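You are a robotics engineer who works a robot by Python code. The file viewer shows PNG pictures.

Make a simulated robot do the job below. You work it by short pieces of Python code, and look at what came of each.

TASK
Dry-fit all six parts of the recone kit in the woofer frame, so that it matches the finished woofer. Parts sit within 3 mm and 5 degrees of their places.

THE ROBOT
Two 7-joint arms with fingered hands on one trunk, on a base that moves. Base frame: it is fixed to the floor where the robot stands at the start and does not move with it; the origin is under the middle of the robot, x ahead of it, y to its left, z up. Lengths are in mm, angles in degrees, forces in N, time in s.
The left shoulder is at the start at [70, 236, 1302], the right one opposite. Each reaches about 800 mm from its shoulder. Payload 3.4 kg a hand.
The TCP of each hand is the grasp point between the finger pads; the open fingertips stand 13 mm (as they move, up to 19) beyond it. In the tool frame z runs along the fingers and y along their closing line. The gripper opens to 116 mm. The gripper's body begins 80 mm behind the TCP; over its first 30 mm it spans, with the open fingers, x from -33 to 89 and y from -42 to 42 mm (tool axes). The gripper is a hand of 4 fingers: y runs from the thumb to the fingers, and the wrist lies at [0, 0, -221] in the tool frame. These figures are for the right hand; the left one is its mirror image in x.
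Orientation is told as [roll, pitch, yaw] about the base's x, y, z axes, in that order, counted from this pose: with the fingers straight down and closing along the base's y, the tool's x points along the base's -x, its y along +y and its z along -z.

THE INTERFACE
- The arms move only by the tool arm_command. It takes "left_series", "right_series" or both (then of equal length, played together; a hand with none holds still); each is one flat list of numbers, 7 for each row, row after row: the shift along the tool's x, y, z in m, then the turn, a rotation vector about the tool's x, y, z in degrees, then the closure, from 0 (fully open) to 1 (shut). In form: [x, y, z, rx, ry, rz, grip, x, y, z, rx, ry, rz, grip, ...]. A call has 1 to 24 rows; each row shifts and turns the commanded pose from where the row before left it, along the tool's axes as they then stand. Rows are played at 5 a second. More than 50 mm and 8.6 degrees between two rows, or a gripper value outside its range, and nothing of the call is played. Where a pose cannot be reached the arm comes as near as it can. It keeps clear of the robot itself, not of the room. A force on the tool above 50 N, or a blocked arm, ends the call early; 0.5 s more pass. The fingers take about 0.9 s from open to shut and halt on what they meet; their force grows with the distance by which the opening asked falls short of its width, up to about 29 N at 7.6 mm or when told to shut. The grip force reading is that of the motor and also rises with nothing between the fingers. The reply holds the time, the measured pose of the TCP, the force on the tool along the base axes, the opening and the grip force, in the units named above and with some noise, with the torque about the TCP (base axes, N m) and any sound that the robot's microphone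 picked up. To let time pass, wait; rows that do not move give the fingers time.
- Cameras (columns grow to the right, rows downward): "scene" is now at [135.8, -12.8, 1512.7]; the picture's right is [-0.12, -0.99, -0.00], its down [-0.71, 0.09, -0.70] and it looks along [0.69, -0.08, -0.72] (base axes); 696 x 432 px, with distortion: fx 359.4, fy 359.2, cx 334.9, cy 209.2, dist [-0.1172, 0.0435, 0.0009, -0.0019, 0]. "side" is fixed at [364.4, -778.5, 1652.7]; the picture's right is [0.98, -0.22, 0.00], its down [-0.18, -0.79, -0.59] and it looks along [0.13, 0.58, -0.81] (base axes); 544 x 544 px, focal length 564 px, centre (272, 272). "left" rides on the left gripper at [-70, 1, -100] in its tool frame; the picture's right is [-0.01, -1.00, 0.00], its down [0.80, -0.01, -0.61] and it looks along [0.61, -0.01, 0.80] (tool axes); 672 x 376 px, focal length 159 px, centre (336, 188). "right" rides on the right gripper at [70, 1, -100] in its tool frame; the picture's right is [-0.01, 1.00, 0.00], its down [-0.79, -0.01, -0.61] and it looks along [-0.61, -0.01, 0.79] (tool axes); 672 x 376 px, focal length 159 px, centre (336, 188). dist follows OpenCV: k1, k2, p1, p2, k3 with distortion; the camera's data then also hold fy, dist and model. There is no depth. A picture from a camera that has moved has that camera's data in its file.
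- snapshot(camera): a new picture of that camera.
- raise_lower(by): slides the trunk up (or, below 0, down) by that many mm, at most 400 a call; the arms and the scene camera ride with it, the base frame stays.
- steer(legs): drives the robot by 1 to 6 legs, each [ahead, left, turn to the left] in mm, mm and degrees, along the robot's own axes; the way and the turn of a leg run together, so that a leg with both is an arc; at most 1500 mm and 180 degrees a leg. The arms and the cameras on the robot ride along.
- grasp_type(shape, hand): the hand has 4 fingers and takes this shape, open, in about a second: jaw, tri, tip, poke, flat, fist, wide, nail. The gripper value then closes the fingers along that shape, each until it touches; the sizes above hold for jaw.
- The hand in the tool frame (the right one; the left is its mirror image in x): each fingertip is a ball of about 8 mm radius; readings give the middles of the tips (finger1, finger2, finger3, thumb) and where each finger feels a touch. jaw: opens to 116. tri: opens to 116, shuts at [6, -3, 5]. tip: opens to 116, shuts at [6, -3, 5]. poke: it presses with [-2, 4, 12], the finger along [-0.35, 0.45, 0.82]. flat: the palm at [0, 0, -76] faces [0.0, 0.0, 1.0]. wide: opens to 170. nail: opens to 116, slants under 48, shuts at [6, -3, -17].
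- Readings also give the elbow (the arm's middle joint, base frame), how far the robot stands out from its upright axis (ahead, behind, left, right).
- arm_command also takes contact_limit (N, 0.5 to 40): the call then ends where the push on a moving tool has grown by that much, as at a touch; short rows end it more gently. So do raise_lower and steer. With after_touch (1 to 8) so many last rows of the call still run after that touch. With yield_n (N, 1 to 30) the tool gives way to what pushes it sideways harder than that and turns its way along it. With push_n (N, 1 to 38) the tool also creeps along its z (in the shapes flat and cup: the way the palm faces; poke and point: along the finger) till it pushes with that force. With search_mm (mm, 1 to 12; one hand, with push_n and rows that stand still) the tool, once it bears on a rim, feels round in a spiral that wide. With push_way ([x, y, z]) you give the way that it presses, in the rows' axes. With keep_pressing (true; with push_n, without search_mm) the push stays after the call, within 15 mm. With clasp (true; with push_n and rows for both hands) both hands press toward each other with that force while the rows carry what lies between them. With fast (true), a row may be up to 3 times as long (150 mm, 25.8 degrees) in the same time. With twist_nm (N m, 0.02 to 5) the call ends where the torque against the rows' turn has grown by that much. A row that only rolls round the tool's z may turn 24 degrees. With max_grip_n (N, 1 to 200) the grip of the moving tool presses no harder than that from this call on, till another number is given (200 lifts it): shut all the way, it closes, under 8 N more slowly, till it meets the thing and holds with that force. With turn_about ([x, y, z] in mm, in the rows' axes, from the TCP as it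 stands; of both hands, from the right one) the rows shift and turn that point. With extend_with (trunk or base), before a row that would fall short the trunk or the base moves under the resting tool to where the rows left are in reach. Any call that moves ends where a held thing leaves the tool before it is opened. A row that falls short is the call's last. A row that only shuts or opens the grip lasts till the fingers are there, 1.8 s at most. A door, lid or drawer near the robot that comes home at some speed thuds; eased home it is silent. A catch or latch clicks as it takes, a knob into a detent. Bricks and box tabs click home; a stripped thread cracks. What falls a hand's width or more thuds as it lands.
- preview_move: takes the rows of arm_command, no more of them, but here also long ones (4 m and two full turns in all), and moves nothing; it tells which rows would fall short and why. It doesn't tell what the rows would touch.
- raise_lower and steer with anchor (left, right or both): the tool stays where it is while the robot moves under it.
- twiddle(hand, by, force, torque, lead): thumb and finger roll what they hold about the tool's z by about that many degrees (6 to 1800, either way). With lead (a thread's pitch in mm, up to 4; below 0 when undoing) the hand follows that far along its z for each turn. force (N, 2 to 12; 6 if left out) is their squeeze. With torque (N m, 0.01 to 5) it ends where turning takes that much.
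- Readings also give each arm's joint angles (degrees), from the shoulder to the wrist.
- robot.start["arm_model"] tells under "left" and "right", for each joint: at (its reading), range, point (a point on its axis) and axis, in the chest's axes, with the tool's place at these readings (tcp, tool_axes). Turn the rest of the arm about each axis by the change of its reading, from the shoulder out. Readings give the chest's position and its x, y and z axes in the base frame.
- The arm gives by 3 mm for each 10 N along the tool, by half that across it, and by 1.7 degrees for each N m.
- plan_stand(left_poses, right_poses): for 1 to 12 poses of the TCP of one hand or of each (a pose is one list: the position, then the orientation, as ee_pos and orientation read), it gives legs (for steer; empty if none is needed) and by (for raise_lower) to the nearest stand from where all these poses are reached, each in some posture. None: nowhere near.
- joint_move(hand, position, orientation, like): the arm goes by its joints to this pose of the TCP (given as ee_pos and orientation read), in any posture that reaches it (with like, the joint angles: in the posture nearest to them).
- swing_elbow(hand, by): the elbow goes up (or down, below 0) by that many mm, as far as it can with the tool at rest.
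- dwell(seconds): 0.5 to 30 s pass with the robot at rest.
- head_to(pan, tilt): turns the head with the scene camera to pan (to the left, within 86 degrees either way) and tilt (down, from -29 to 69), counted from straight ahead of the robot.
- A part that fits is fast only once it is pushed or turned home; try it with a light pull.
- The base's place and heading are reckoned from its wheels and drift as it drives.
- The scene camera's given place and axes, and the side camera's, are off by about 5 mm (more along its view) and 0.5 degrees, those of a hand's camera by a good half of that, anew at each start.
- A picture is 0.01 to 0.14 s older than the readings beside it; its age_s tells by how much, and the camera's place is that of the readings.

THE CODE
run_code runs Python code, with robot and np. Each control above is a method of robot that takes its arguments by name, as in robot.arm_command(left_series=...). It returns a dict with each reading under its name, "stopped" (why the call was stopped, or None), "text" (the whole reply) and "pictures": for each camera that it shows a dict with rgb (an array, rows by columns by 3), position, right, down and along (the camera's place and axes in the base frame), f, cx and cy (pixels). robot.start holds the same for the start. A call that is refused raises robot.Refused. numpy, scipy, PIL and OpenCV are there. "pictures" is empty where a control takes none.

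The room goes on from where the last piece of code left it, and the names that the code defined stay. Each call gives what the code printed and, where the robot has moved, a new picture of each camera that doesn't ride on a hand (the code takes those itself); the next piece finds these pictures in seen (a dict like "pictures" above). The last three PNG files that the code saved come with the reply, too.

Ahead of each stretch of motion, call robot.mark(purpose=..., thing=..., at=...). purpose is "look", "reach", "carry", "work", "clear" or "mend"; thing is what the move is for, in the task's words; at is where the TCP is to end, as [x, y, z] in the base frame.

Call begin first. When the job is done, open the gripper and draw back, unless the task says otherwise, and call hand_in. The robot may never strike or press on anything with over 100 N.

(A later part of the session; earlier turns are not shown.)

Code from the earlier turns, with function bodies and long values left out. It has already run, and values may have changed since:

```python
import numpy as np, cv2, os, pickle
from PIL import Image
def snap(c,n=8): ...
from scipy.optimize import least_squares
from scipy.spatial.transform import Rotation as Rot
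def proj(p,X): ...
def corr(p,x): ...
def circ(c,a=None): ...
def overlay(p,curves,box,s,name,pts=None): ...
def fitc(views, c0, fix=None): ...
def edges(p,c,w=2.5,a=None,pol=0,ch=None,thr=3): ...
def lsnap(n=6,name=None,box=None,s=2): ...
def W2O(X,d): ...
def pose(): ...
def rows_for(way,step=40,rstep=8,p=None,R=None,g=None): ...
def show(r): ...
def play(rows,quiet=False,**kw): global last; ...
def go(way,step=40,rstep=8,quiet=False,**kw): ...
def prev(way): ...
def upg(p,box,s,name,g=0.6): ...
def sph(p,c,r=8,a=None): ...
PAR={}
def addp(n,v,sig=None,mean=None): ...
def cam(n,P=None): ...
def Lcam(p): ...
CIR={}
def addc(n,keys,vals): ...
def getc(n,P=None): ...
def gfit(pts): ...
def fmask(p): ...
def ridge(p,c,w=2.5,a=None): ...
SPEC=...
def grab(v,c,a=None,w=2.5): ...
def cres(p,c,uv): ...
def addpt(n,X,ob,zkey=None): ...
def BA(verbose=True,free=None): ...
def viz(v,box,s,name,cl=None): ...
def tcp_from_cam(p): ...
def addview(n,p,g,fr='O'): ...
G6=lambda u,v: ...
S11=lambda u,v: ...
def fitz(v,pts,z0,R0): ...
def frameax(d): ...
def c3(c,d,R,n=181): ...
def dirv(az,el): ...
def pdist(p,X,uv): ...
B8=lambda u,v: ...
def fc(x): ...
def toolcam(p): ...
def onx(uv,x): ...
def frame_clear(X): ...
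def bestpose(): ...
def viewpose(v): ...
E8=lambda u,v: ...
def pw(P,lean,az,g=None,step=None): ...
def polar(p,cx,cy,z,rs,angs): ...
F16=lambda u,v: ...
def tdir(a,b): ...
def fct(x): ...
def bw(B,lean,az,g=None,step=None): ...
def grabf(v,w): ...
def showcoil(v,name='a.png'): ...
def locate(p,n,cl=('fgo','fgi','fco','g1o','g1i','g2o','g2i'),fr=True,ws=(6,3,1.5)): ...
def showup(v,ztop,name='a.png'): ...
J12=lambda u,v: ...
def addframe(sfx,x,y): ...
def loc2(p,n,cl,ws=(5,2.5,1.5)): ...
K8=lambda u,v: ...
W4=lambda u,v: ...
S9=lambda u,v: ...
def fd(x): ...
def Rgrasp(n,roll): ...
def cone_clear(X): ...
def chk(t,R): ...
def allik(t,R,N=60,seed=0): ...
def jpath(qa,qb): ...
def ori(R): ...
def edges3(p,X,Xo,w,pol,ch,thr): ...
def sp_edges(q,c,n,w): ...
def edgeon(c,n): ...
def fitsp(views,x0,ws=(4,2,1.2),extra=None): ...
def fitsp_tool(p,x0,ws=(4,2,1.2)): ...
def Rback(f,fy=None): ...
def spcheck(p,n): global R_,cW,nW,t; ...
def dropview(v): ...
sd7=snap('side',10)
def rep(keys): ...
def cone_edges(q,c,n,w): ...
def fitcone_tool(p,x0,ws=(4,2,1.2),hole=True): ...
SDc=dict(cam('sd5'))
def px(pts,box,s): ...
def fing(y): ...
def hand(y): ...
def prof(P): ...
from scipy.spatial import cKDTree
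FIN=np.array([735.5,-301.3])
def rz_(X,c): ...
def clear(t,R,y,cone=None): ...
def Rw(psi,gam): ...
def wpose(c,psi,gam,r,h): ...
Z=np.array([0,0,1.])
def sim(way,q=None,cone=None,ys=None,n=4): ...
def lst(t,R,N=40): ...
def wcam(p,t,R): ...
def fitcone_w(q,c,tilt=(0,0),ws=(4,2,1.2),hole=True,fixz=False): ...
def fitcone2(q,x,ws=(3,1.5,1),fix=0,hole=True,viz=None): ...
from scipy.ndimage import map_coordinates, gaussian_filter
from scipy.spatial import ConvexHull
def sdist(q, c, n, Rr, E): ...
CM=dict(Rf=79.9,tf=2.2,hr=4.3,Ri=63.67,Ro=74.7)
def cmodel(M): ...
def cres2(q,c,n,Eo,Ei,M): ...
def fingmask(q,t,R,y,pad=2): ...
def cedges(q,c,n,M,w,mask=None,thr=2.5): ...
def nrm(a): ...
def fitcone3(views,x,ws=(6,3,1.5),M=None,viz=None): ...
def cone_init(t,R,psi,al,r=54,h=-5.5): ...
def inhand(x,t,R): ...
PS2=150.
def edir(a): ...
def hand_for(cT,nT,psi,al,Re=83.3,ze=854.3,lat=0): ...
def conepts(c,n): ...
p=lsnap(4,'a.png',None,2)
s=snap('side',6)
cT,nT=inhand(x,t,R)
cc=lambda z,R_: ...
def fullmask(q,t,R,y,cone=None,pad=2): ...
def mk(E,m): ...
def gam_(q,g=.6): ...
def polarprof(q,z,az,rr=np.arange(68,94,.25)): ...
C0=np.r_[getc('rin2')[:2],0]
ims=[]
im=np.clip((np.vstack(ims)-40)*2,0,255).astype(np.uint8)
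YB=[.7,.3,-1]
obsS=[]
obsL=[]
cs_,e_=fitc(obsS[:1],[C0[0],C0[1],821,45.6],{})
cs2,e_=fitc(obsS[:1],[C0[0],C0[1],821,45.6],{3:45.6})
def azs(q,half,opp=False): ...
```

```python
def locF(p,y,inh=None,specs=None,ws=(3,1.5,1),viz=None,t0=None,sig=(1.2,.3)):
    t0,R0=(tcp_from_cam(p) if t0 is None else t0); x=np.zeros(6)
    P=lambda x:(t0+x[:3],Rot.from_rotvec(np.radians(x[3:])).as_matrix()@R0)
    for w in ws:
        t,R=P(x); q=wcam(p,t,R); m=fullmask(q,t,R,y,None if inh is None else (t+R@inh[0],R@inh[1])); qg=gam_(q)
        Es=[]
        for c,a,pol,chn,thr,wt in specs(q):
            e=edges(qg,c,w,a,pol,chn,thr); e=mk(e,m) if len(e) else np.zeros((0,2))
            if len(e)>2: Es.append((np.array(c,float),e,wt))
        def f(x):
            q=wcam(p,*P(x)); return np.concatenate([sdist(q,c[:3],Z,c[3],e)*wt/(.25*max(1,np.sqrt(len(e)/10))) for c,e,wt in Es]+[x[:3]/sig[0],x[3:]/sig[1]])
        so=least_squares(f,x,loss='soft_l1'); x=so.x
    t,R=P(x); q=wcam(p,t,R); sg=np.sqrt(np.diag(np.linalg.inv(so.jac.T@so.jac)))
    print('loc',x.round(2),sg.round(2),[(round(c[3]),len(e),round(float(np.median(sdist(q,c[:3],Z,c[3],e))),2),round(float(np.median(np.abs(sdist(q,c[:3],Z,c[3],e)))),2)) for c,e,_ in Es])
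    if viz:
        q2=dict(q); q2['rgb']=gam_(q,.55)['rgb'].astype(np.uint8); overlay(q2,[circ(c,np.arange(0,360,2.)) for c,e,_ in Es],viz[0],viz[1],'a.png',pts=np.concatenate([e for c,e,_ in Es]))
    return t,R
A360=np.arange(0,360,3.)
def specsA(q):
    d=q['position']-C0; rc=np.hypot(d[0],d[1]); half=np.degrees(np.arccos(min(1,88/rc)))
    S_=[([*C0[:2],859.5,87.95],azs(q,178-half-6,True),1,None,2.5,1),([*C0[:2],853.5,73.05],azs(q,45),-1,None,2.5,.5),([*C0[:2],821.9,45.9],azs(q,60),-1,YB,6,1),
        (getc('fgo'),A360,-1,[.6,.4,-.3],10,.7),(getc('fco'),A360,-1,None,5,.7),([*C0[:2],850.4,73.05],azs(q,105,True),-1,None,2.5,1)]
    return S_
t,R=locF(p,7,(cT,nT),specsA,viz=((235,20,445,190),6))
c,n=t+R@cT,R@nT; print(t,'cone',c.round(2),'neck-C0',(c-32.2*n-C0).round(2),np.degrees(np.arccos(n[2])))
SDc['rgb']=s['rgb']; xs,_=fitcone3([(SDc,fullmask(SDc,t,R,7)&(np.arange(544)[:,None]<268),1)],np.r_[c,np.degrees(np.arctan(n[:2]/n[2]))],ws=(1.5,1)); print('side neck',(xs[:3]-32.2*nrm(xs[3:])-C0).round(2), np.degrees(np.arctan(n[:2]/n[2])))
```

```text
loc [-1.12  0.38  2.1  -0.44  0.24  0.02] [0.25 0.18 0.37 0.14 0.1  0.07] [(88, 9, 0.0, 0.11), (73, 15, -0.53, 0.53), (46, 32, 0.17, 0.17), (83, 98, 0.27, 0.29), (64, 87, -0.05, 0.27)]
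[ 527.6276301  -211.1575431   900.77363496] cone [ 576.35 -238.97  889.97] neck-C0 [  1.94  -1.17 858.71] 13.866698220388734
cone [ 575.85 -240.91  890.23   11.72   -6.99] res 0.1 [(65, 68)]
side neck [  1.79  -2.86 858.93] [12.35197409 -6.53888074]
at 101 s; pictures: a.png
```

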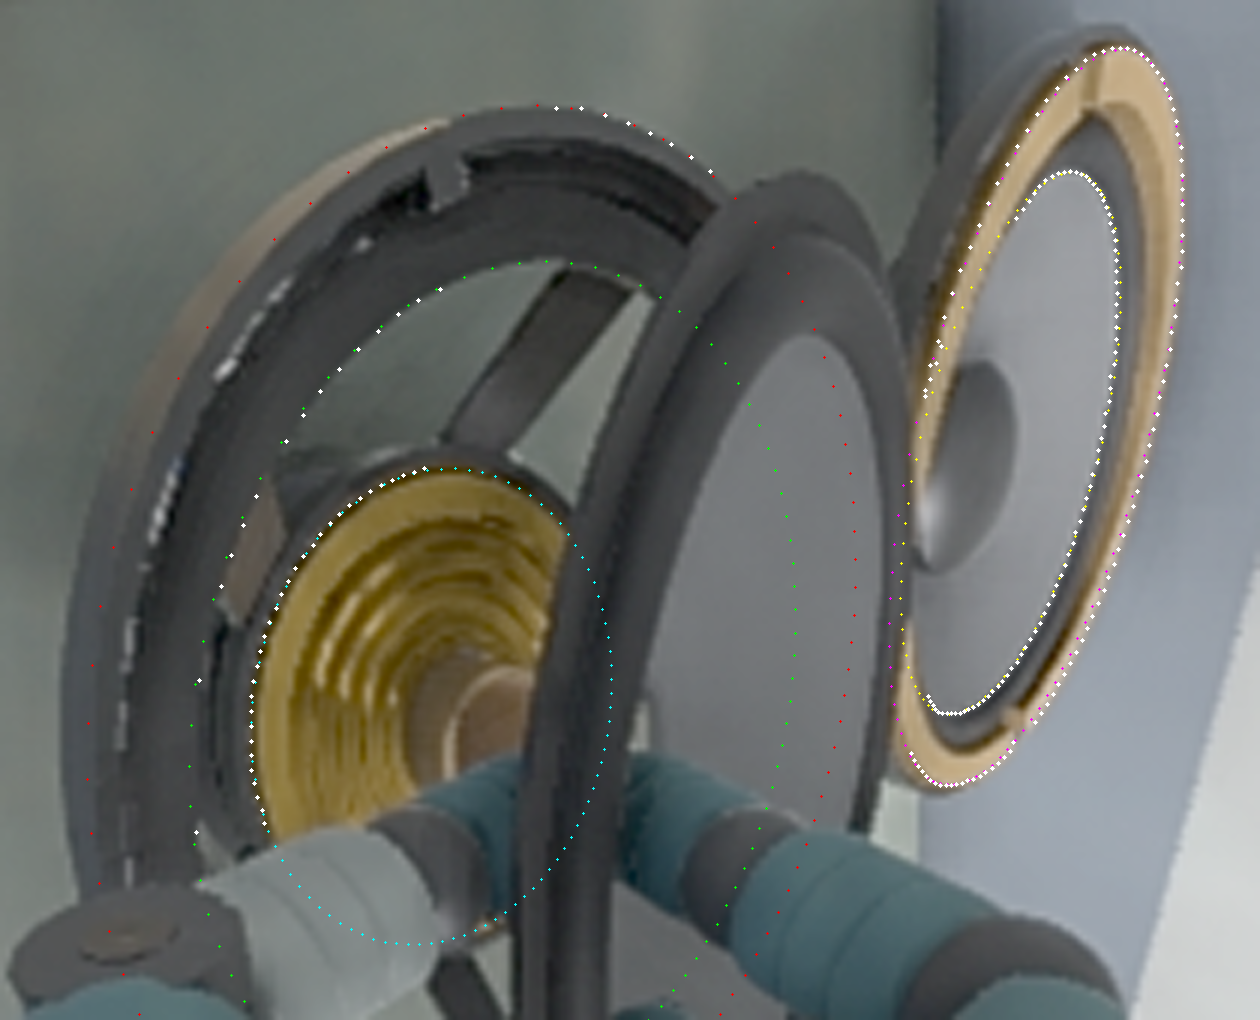

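```python
# floor height from the located views: near-side edge, seen from outside the radius
ob=[]
for v in('p36','p31','p19','p37','p27','p26','p25'):
    q=cam(v); rc=np.hypot(*(q['position']-C0)[:2])
    if rc>76 and q['position'][2]>900:
        half=np.degrees(np.arccos(73/rc))*.8; e=edges(gam_(q),[*C0[:2],852.5,73.05],2,azs(q,half),-1,None,2.5); e=mk(e,fmask(q)) if len(e) else []
        if len(e)>5: ob.append((q,e)); print(v,round(rc),len(e),fitc([(q,e)],[*C0[:2],852.5,73.05],{0:C0[0],1:C0[1],3:73.05}))
def specsA(q):
    d=q['position']-C0; rc=np.hypot(d[0],d[1]); half=np.degrees(np.arccos(min(1,88/rc)))
    return [([*C0[:2],859.5,87.95],azs(q,178-half-6,True),1,None,2.5,1),([*C0[:2],852.2,73.05],azs(q,45),-1,None,2.5,.5),([*C0[:2],821.9,45.9],azs(q,60),-1,YB,6,1),
        (getc('fgo'),azs2(q,FIN,100,True),-1,[.6,.4,-.3],10,.6),(getc('fco'),azs2(q,FIN,110,True),-1,None,5,.6),([*C0[:2],833.55,15.3],azs(q,120),-1,[1,0,-.5],4,.7)]
def azs2(q,c,half,opp=False):
    a0=np.degrees(np.arctan2(*(q['position'][:2]-c[:2])[::-1]))+(180 if opp else 0); return a0+np.arange(-half,half+.1,3.)
t,R=locF(p,7,(cT,nT),specsA,viz=((235,20,445,190),6),t0=bestpose(),sig=(.8,.25))
c,n=t+R@cT,R@nT; print(t,'cone',c.round(2),'neck-C0',(c-32.2*n-C0).round(2),np.degrees(np.arccos(n[2])))
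uvh=proj(SDc,c[None])[0]; print('side: centre predicted',uvh,'fitted',proj(SDc,xs[None,:3])[0])
# side camera against the frame (picture without the cone)
q=dict(SDc); q['rgb']=sd7['rgb']
for cc_,pol,chn,thr in(([*C0[:2],821.9,45.9],-1,YB,6),([*C0[:2],833.55,15.3],-1,[1,0,-.5],4),([*C0[:2],859.5,87.95],1,None,3)):
    e=edges(q,cc_,1.5,np.arange(0,360,6.) if cc_[3]<80 else np.arange(-15,165,4.),pol,chn,thr); print(fitc([(q,e)],cc_,{2:cc_[2]}),len(e))
```

```text
p37 252 11 (array([ 567.6, -234.2,  852.1,   73. ]), 1.34)
p27 182 27 (array([ 567.6, -234.2,  852.8,   73. ]), 1.16)
p26 193 34 (array([ 567.6, -234.2,  853.3,   73. ]), 1.15)
loc [-0.14 -0.13  0.58 -0.7   0.1   0.02] [0.21 0.17 0.27 0.16 0.09 0.09] [(88, 10, -0.11, 0.11), (73, 15, -0.61, 0.69), (46, 32, 0.39, 0.39), (83, 65, 0.27, 0.28), (64, 74, -0.2, 0.22), (15, 33, -0.44, 0.44)]
[ 528.33070314 -211.05124641  899.51977645] cone [ 577.09 -238.88  888.93] neck-C0 [  2.73  -1.23 857.64] 13.660442093017117
side: centre predicted [319.95944183 263.63488586] fitted [319.63623677 264.22788126]
(array([ 567.8, -234.7,  821.9,   45.6]), 0.16) 60
(array([ 567. , -234.4,  833.6,   15.8]), 0.22) 35
(array([ 567.3, -233.3,  859.5,   86.5]), 0.43) 45
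at 101 s; pictures: a.png
```

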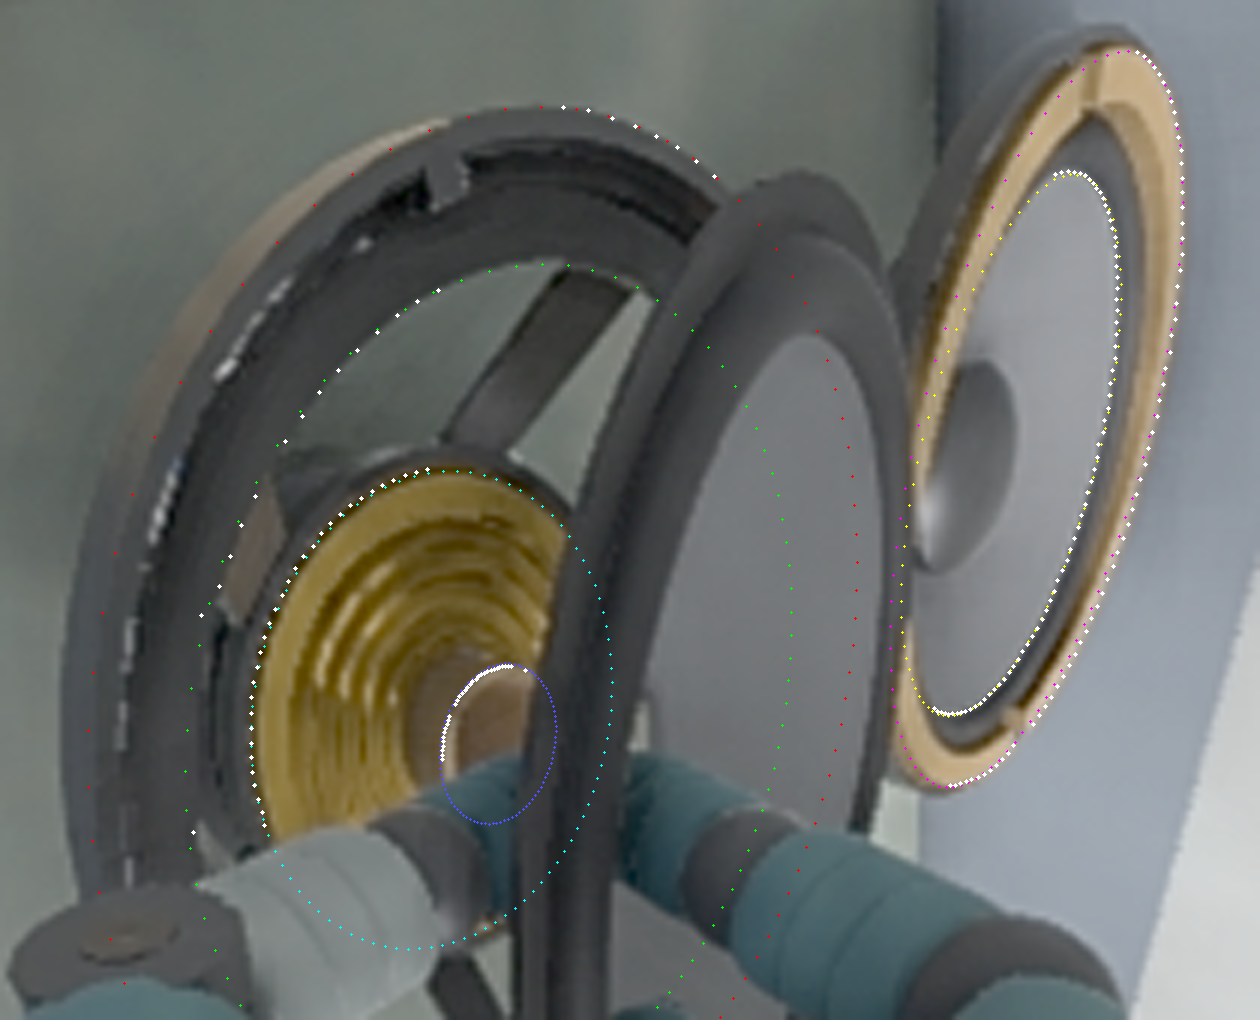

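```python
t=t+[-.4,-.45,0]; R=R@Rot.from_rotvec(Rot.from_matrix(R.T@bestpose()[1]).as_rotvec()*.4).as_matrix()
for al in(10.5,11,11.5,12):
    tt,RR,c,n=hand_for(cT,nT,PS2,al,Re=83.8,ze=855); print(al,tt.round(1),np.round(ori(RR),1),clear(tt,RR,7)['frame'],'neck',(c-32.2*n-C0).round(1))
tP,RP,cP,nP=hand_for(cT,nT,PS2,11.5,Re=83.8,ze=855)
robot.mark(purpose='carry',thing='cone',at=[float(x) for x in tP])
play(rows_for([(tP+[0,0,9],RP,1.0,12),(tP+[0,0,3],RP,1.0,6)],p=t,R=R))
p=lsnap(4); s=snap('side',8); sc=snap('scene',8)
upg(p,(235,20,445,250),4,'a.png',.6); upg(s,(250,220,380,330),8,'b.png',.8); upg(sc,(150,360,280,432),8,'c.png',.8)
```

```text
10.5 [ 523.4 -208.8  878. ] [-51.7  -3.2  59.1] (0.5, 'lo') neck [ -0.1   0.1 838.8]
11 [ 523.6 -208.9  879.1] [-51.2  -3.2  59. ] (2.0, 'lo') neck [ -0.3   0.1 839.6]
11.5 [ 523.8 -209.   880.3] [-50.7  -3.2  59. ] (3.4, 'lo') neck [ -0.4   0.2 840.3]
12 [ 524.  -209.2  881.5] [-50.2  -3.2  59. ] (4.9, 'lo') neck [ -0.5   0.3 841. ]
stopped None
time 101.6
left_ee_pos [523.3, -208.1, 883.1]
left_orientation [-50.3, -3.5, 58.6]
left_wrist_force [0.0, -0.6, 0.8]
left_wrist_torque [0.0, 0.0, 0.0]
left_width 0.0
left_grasp_force 7.2
left_fingertips [[-19.4, 7.9, 4.2], [19.0, 7.4, 3.4], [18.8, -7.8, 3.1], [-18.6, -5.1, 4.4]]
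left_joint angles [16.1, 65.2, -104.2, 121.4, -54.7, -63.9, -69.7]
elbow uv [ 416.  205. 1220.] chest [214.2, -329.1, 1357.4]
>> left_touch: [[-18.3, 2.6, 4.3], [17.1, 1.2, 3.8], [19.7, -0.7, 3.8], [-19.3, -0.7, 4.2]]
>> left joints allow a turn about the tool's z of: [110.0, -250.0]
LP 56 [ 490.1 -112.6  949.6] [0. 0. 0.]
at 102 s; pictures: scene, side, a.png, b.png, c.png
```

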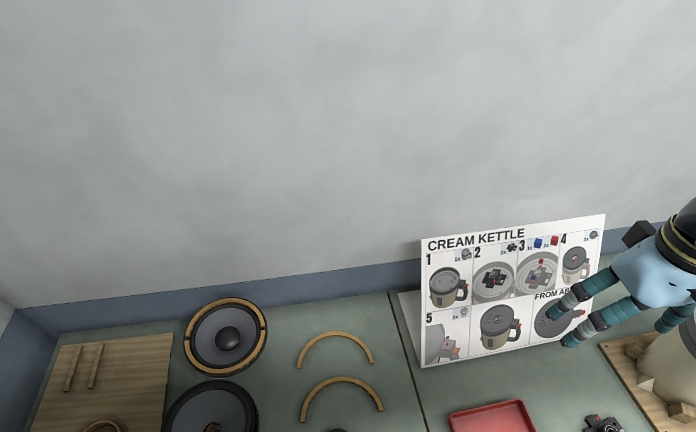

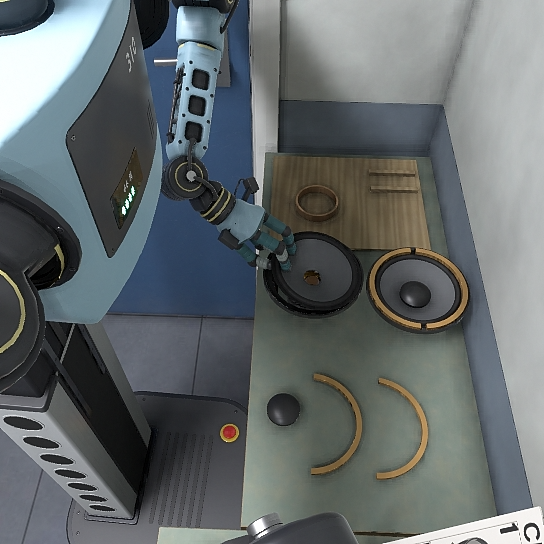

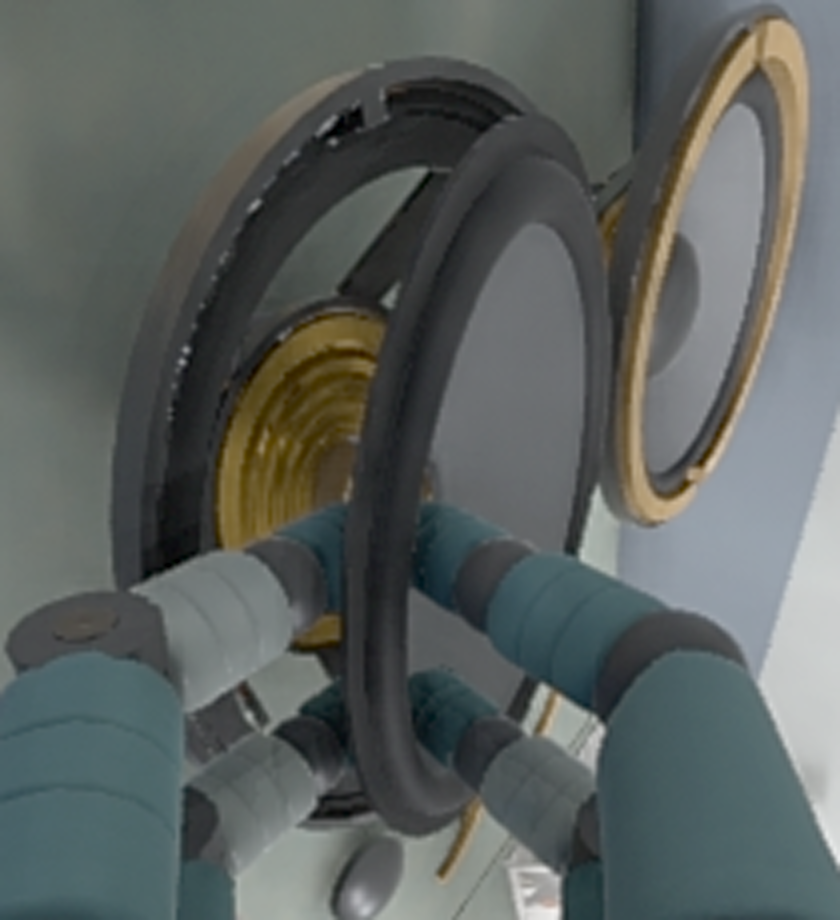

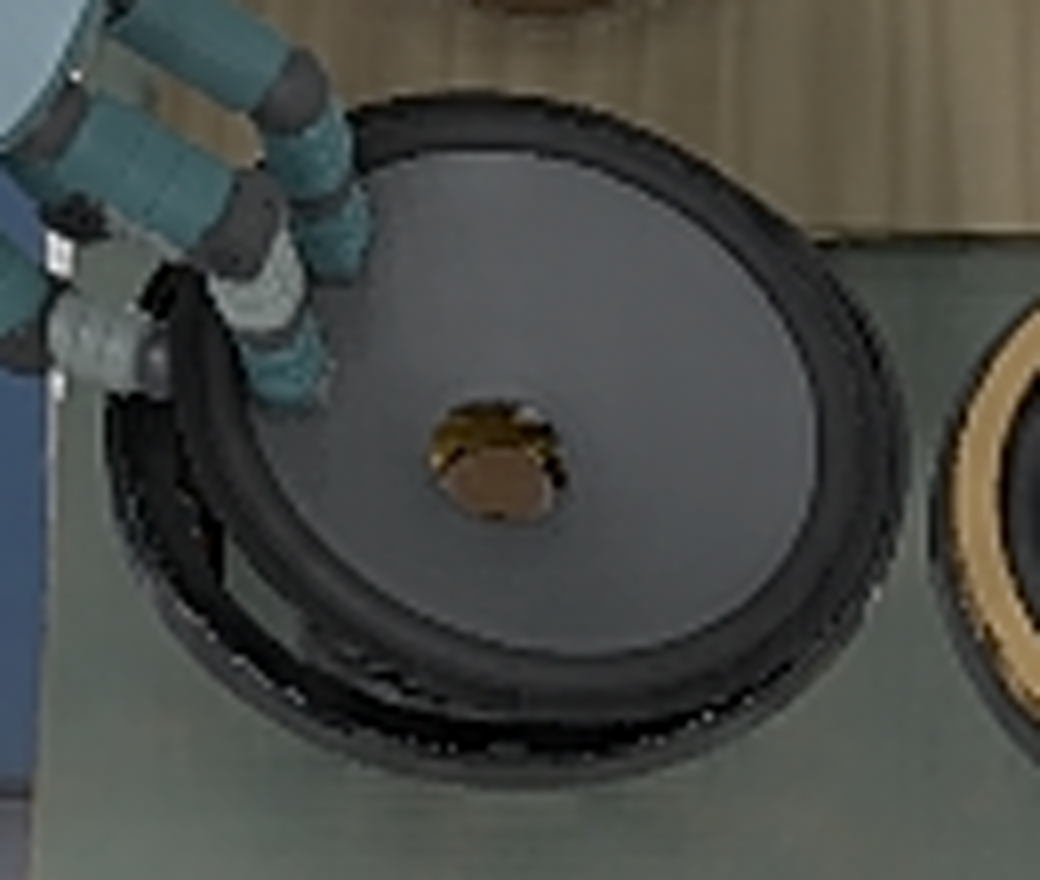

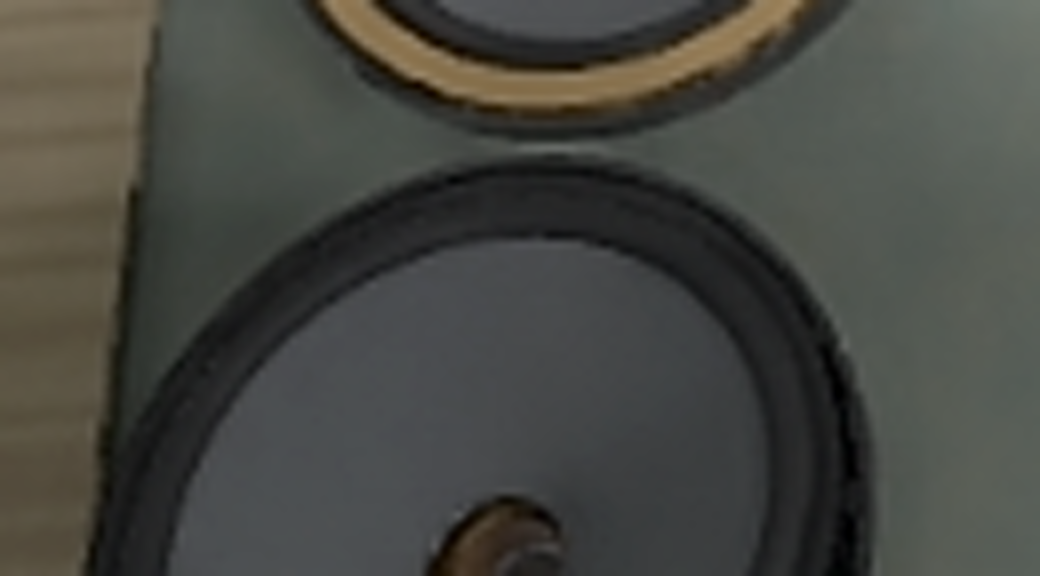

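```python
def locX(p0,specs,ws=(3,1.5,1),sig=(2,.3),m=None):
    x=np.zeros(6)
    def Q(x):
        q=dict(p0); Rr=Rot.from_rotvec(np.radians(x[3:])).as_matrix(); q['position']=p0['position']+x[:3]
        for k in['right','down','along']: q[k]=Rr@p0[k]
        return q
    for w in ws:
        q=Q(x); Es=[]
        for c,a,pol,chn,thr,wt in specs:
            e=edges(q,c,w,a,pol,chn,thr)
            if len(e) and m is not None: e=mk(e,m)
            if len(e)>2: Es.append((np.array(c,float),e,wt))
        def f(v):
            q=Q(v[:6]); return np.concatenate([(sdist(q,c[:3],Z,c[3],e)-v[6+j])*wt/(.25*max(1,np.sqrt(len(e)/10))) for j,(c,e,wt) in enumerate(Es)]+[v[:3]/sig[0],v[3:6]/sig[1],v[6:]/.25])
        so=least_squares(f,np.r_[x,np.zeros(len(Es))],loss='soft_l1'); x=so.x[:6]
    q=Q(x); print('locX',so.x.round(2),[(len(e),round(float(np.median(np.abs(sdist(q,c[:3],Z,c[3],e)-so.x[6+j]))),2)) for j,(c,e,_) in enumerate(Es)]); return q
GA=np.arange(-95,60,4.)
def scspecs(extra=()):
    return [(getc('fgo'),A360,-1,[.6,.4,-.3],10,1),(getc('fco'),A360,-1,None,5,1),(getc('fgi'),azs2({'position':np.array([330,-380,1500.])},FIN,80),1,[.6,.4,-.3],10,1),
      (getc('g1o'),GA,-1,[1,0,-.5],10,.7),(getc('g2o'),GA,-1,[1,0,-.5],10,.7),([*C0[:2],859.5,87.95],np.arange(-100,10,4.),1,None,3,1)]+list(extra)
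SCc=locX(corr(sc,np.array([PAR[f'msc{i}'] for i in range(6)])),scspecs())
def joint_cone(p,s,SCc,cT,nT,y=7):
    t,R=locF(p,y,(cT,nT),specsA,t0=bestpose(),sig=(.8,.25)); q=wcam(p,t,R); n=R@nT
    x,Es=fitcone3([(q,fingmask(q,t,R,y),1)],np.r_[t+R@cT,np.degrees(np.arctan(n[:2]/n[2]))],ws=(3,1.5)); cT,nT=inhand(x,t,R)
    print('hand-cam neck',(x[:3]-32.2*nrm(x[3:])-C0).round(2))
    S1=dict(SDc); S1['rgb']=s['rgb']; obs_=[]
    for qq in(S1,SCc):
        m=fullmask(qq,t,R,y); m[270:,120:550]=False; obs_.append((qq,cedges(qq,x[:3],nrm(x[3:]),CM,1.5,m)[1]))
    def f(v):
        return np.concatenate([(cres2(qq,v[:3],nrm(v[3:5]),[],E,CM)-v[5+j])/(.2*np.sqrt(len(E)/6)) for j,(qq,E) in enumerate(obs_)]+[(v[:3]-x[:3])/.7,(v[3:5]-x[3:])/.3,v[5:]/.3])
    so=least_squares(f,np.r_[x,0,0],loss='soft_l1'); v=so.x; c,n=v[:3],nrm(v[3:5])
    print('joint',v.round(2),np.sqrt(np.diag(np.linalg.inv(so.jac.T@so.jac))).round(2),[len(o[1]) for o in obs_])
    e=edir(PS2); l=np.cross(Z,e); nk=c-32.2*n-C0; er=e-n*(e@n); er/=np.linalg.norm(er); fe=c-79.6*er-n-C0
    print('neck along,lat,z',round(nk@e,2),round(nk@l,2),round(nk[2],2),'far edge',round(fe@e,2),round(fe@l,2),round(fe[2],2),'alpha',np.degrees(np.arcsin(-n@e)).round(2),'roll',np.degrees(np.arcsin(n@l)).round(2))
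    return t+(c-x[:3]),R,cT,nT,c,n
t,R,cT,nT,c,n=joint_cone(p,s,SCc,cT,nT)
S1=dict(SDc); S1['rgb']=gam_(s,.8)['rgb'].astype(np.uint8)
overlay(S1,[c3(c-29.4*n,n,15.8,61),c3(c-32.2*n,n,15.8,61),circ(getc('ct2o'))],(298,264,328,292),30,'a.png');
```

```text
locX [ 0.48  0.56  0.09 -0.01  0.04  0.05  0.05 -0.04 -0.01  0.    0.05 -0.28] [(118, 0.11), (120, 0.08), (53, 0.05), (39, 0.05), (39, 0.03), (28, 0.14)]
loc [-0.58  0.78  2.9  -0.9   0.63  0.36] [0.24 0.16 0.18 0.18 0.09 0.1 ] [(88, 12, -0.02, 0.15), (73, 14, -0.8, 0.8), (46, 28, 0.17, 0.32), (83, 63, 0.37, 0.37), (64, 73, -0.19, 0.32)]
cone [ 570.53 -235.87  876.34   11.13   -5.77] res 0.14 [(73, 80)]
in hand c [ -0.73 -28.62  49.02] n [-0.0551 -0.8876 -0.4573] angle 27.26 pinch r,h 53.13 -4.85 tilt 12.48
hand-cam neck [ -3.22   1.52 844.9 ]
joint [ 571.39 -237.42  874.54   10.58   -5.77    0.2     0.14] [0.29 0.35 0.7  0.44 0.26 0.13 0.14] [60, 48]
neck along,lat,z 1.77 1.05 843.04 far edge -82.57 0.97 857.04 alpha 11.98 roll -0.33
at 102 s; pictures: a.png
```

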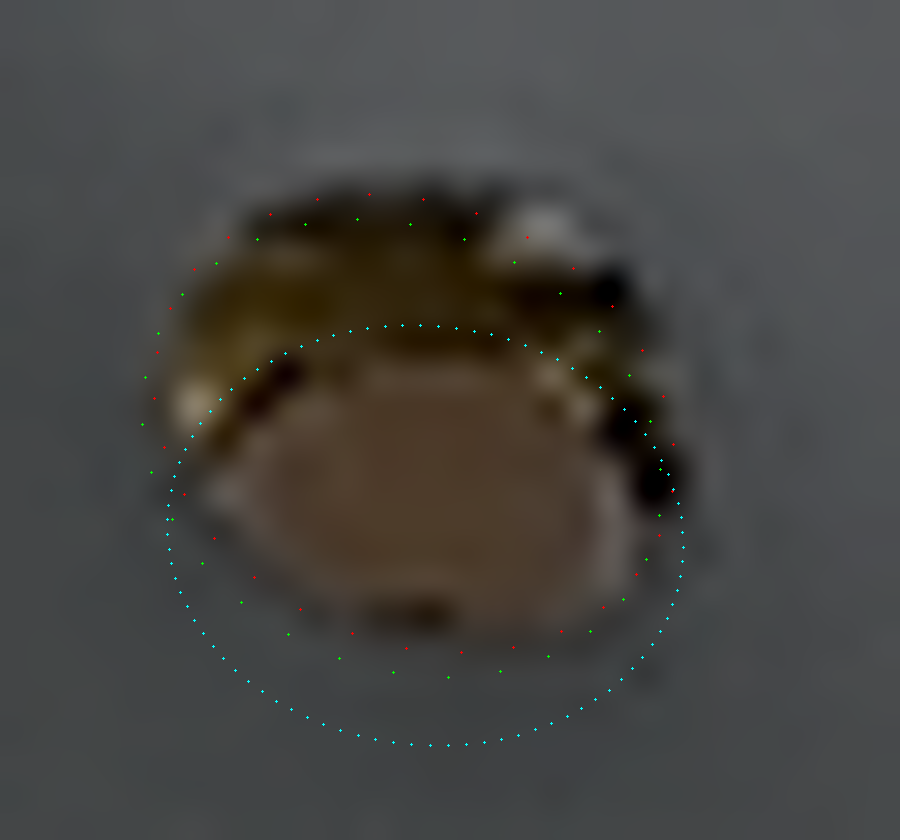

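```python
S0=dict(SDc); S0['rgb']=gam_(sd7,.8)['rgb'].astype(np.uint8)
a=overlay(S0,[circ(getc('ct2o')),circ(getc('ct2i'))],(298,264,328,296),20,None)
b=overlay(S1,[circ(getc('ct2o')),circ(getc('ct2i')),c3(c-29.4*n,n,15.8,61)],(298,264,328,296),20,None)
Image.fromarray(np.hstack([a,b])).save('a.png')
q=cam('p36'); q=dict(q); q['rgb']=gam_(q,.7)['rgb'].astype(np.uint8)
overlay(q,[circ(getc('ct2o')),circ(getc('ct2i'))],(302,122,352,172),16,'b.png')
S2=dict(SCc); S2['rgb']=gam_(sc,.7)['rgb'].astype(np.uint8)
overlay(S2,[circ(getc('ct2o')),circ(getc('ct2i')),c3(c-29.4*n,n,15.8,61)],(196,412,230,432),30,'c.png');
```

```text
at 102 s; pictures: a.png, b.png, c.png
```

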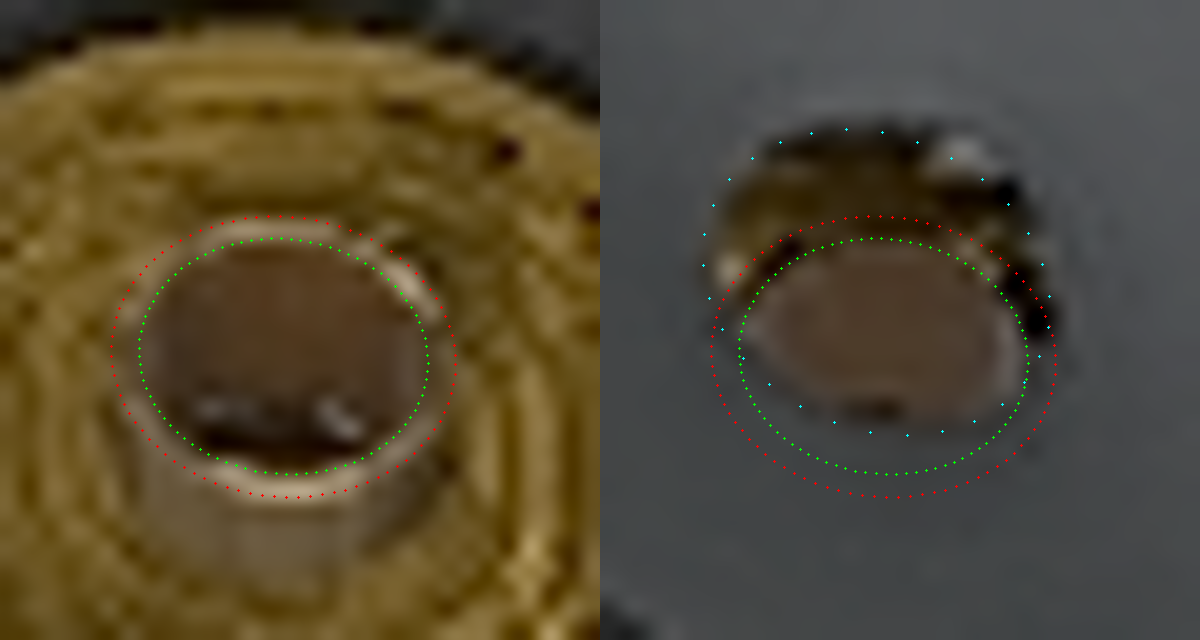

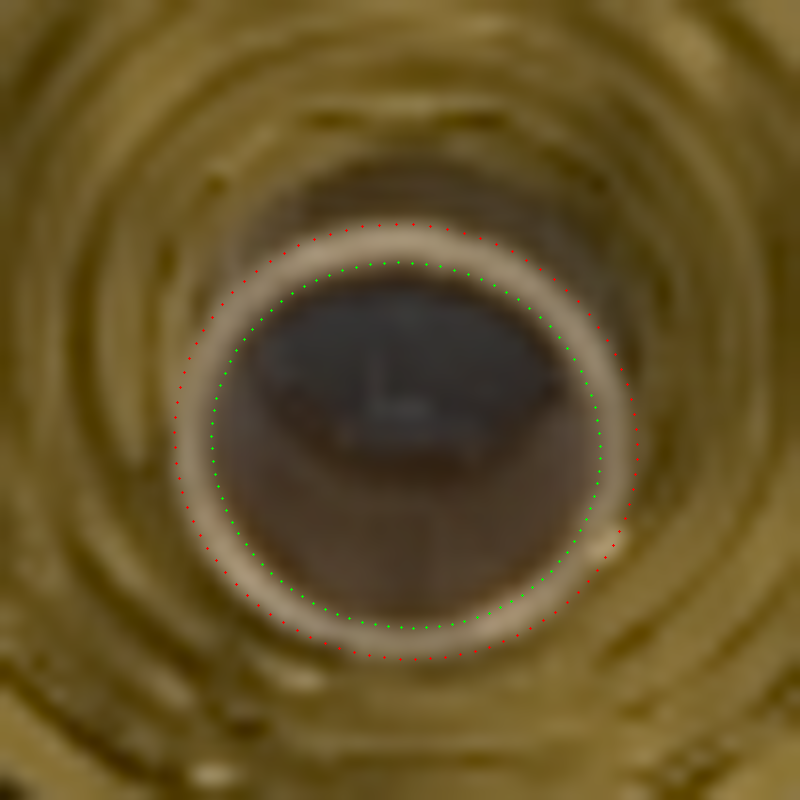

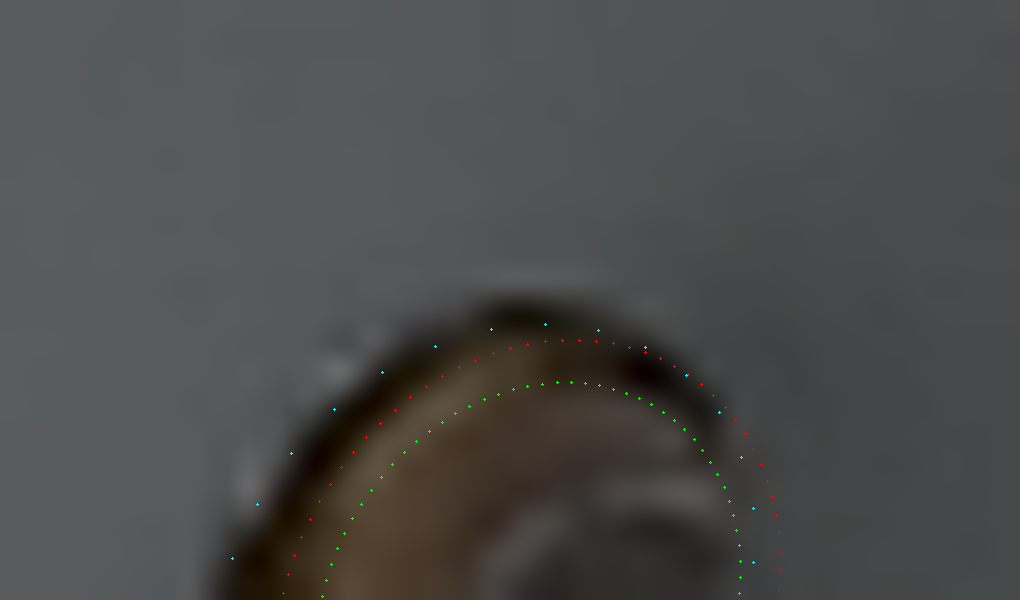

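```python
T_cone=cKDTree(prof([[15.8,-32.2],[15.8,-29.4],[63.67,0],[64.6,2.6],[66.5,4],[69.2,4.55],[72,4],[73.8,2.6],[74.7,0],[79.6,0],[79.6,-1],[64.2,-1.2],[17.2,-30.2],[17.2,-32.2]]))
e=edir(PS2); l=np.cross(Z,e)
def conepose(al,Re=84,ze=855):
    a=np.radians(al); n=Z*np.cos(a)-e*np.sin(a); er=e*np.cos(a)+Z*np.sin(a); return C0-e*Re+Z*ze+er*79.6+n*1.0,n
def peel(rb,zb,gam,y,lat=0):
    R,_=Rw(PS2,gam); return C0+e*rb+l*lat+Z*zb-R@np.array([0,y,4.3]),R
def rest(t,R,y):
    for al in np.arange(13,-.1,-.1):
        c=clear(t,R,y,conepose(al))
        if c['cone lo/up'][0]<=-.3: return round(al,1),c['frame'],c['cone lo/up'][1]
    return 0,c['frame'],c['cone lo/up'][1]
B=t+R@np.array([0,7.6,4.]); print('lower ball now',((B-C0)@e).round(2),((B-C0)@l).round(2),B[2].round(2),'pinch lat',((t+4*R[:,2]-C0)@l).round(2),clear(t,R,7.6))
for st in[(55,870.5,39.5,8),(55.5,869,44,11),(56.5,867,48,14),(58,865,52,17),(60,863,55,18),(63,862,57,18),(68,864,57,18),(73,866,57,18),(78,868.3,57,18),(83,870,57,18),(90,871,57,18),(96,873,57,18)]:
    tt,RR=peel(*st); print(st,rest(tt,RR,st[3]))
```

```text
lower ball now 52.86 0.58 875.42 pinch lat 0.91 {'frame': (7.2, 'lo'), 'fin': (128.6, 'up'), 'ring': (167.7, 'lo'), 'z': 866.2, 'v': 41, 'u': 580}
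(55, 870.5, 39.5, 8) (np.float64(10.5), (3.3, 'lo'), -1.2)
(55.5, 869, 44, 11) (np.float64(9.7), (4.8, 'lo'), 4.7)
(56.5, 867, 48, 14) (np.float64(8.9), (5.1, 'lo'), 9.7)
(58, 865, 52, 17) (np.float64(8.7), (5.3, 'lo'), 12.9)
(60, 863, 55, 18) (np.float64(8.1), (3.9, 'lo'), 12.7)
(63, 862, 57, 18) (np.float64(7.3), (2.6, 'lo'), 11.2)
(68, 864, 57, 18) (np.float64(7.1), (2.3, 'lo'), 10.3)
(73, 866, 57, 18) (np.float64(6.9), (2.1, 'lo'), 8.0)
(78, 868.3, 57, 18) (np.float64(6.6), (1.7, 'lo'), 6.9)
(83, 870, 57, 18) (0, (2.0, 'lo'), 22.0)
(90, 871, 57, 18) (0, (3.6, 'lo'), 21.9)
(96, 873, 57, 18) (0, (8.2, 'lo'), 24.0)
at 102 s; pictures: none, as the robot has not moved
```

```python
gw=lambda y: 1-(2*y-15.5)/170
sts=[(51.3,871.7,42,10.5),(51.8,870.3,45,12.5)]
for st in sts:
    tt,RR=peel(*st); print(st,rest(tt,RR,st[3]))
t1=t-1.8*e-0.7*l-Z*3.2
way=[(t-1.5*e-.7*l-Z*1.2,R,1.0,10),(t1,R,1.0,10)]+[(*peel(*st,lat=0.1),gw(st[3]),10) for st in sts]
rows=rows_for(way,p=t,R=R); print(np.array(rows).round(4))
robot.mark(purpose='carry',thing='cone',at=[float(x) for x in way[-1][0]])
play(rows)
p=lsnap(4); s=snap('side',8); sc=snap('scene',8)
upg(p,(235,20,445,250),4,'a.png',.6); upg(s,(250,220,380,330),8,'b.png',.8); upg(sc,(150,360,280,432),8,'c.png',.8)
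```

```text
(51.3, 871.7, 42, 10.5) (np.float64(12.2), (6.7, 'lo'), 3.6)
(51.8, 870.3, 45, 12.5) (np.float64(11.5), (7.4, 'lo'), 7.4)
[[-0.0007 -0.      0.0019  0.      0.      0.      1.    ]
 [ 0.0001  0.0013  0.0015  0.     -0.      0.      1.    ]
 [-0.0003 -0.0025  0.0003 -2.3009  0.7773 -2.4814  0.9676]
 [ 0.     -0.0008  0.0012 -3.     -0.      0.      0.9441]]
stopped None
time 103.0
left_ee_pos [525.5, -208.7, 880.7]
left_orientation [-45.2, -1.2, 59.7]
left_wrist_force [-0.2, 0.2, 1.1]
left_wrist_torque [-0.05, -0.03, -0.02]
left_width 7.6
left_grasp_force 0.0
left_fingertips [[-18.9, 12.6, 4.3], [19.2, 12.0, 3.8], [19.2, -11.1, 4.2], [-19.3, -11.1, 5.1]]
left_joint angles [18.3, 66.7, -102.7, 124.2, -45.7, -60.3, -72.6]
elbow uv [ 421.  209. 1230.] chest [214.1, -328.9, 1357.4]
>> left joints allow a turn about the tool's z of: [110.0, -360.0]
LP 57 [ 500.3 -115.9  952.9] [0. 0. 0.]
at 103 s; pictures: scene, side, a.png, b.png, c.png
```

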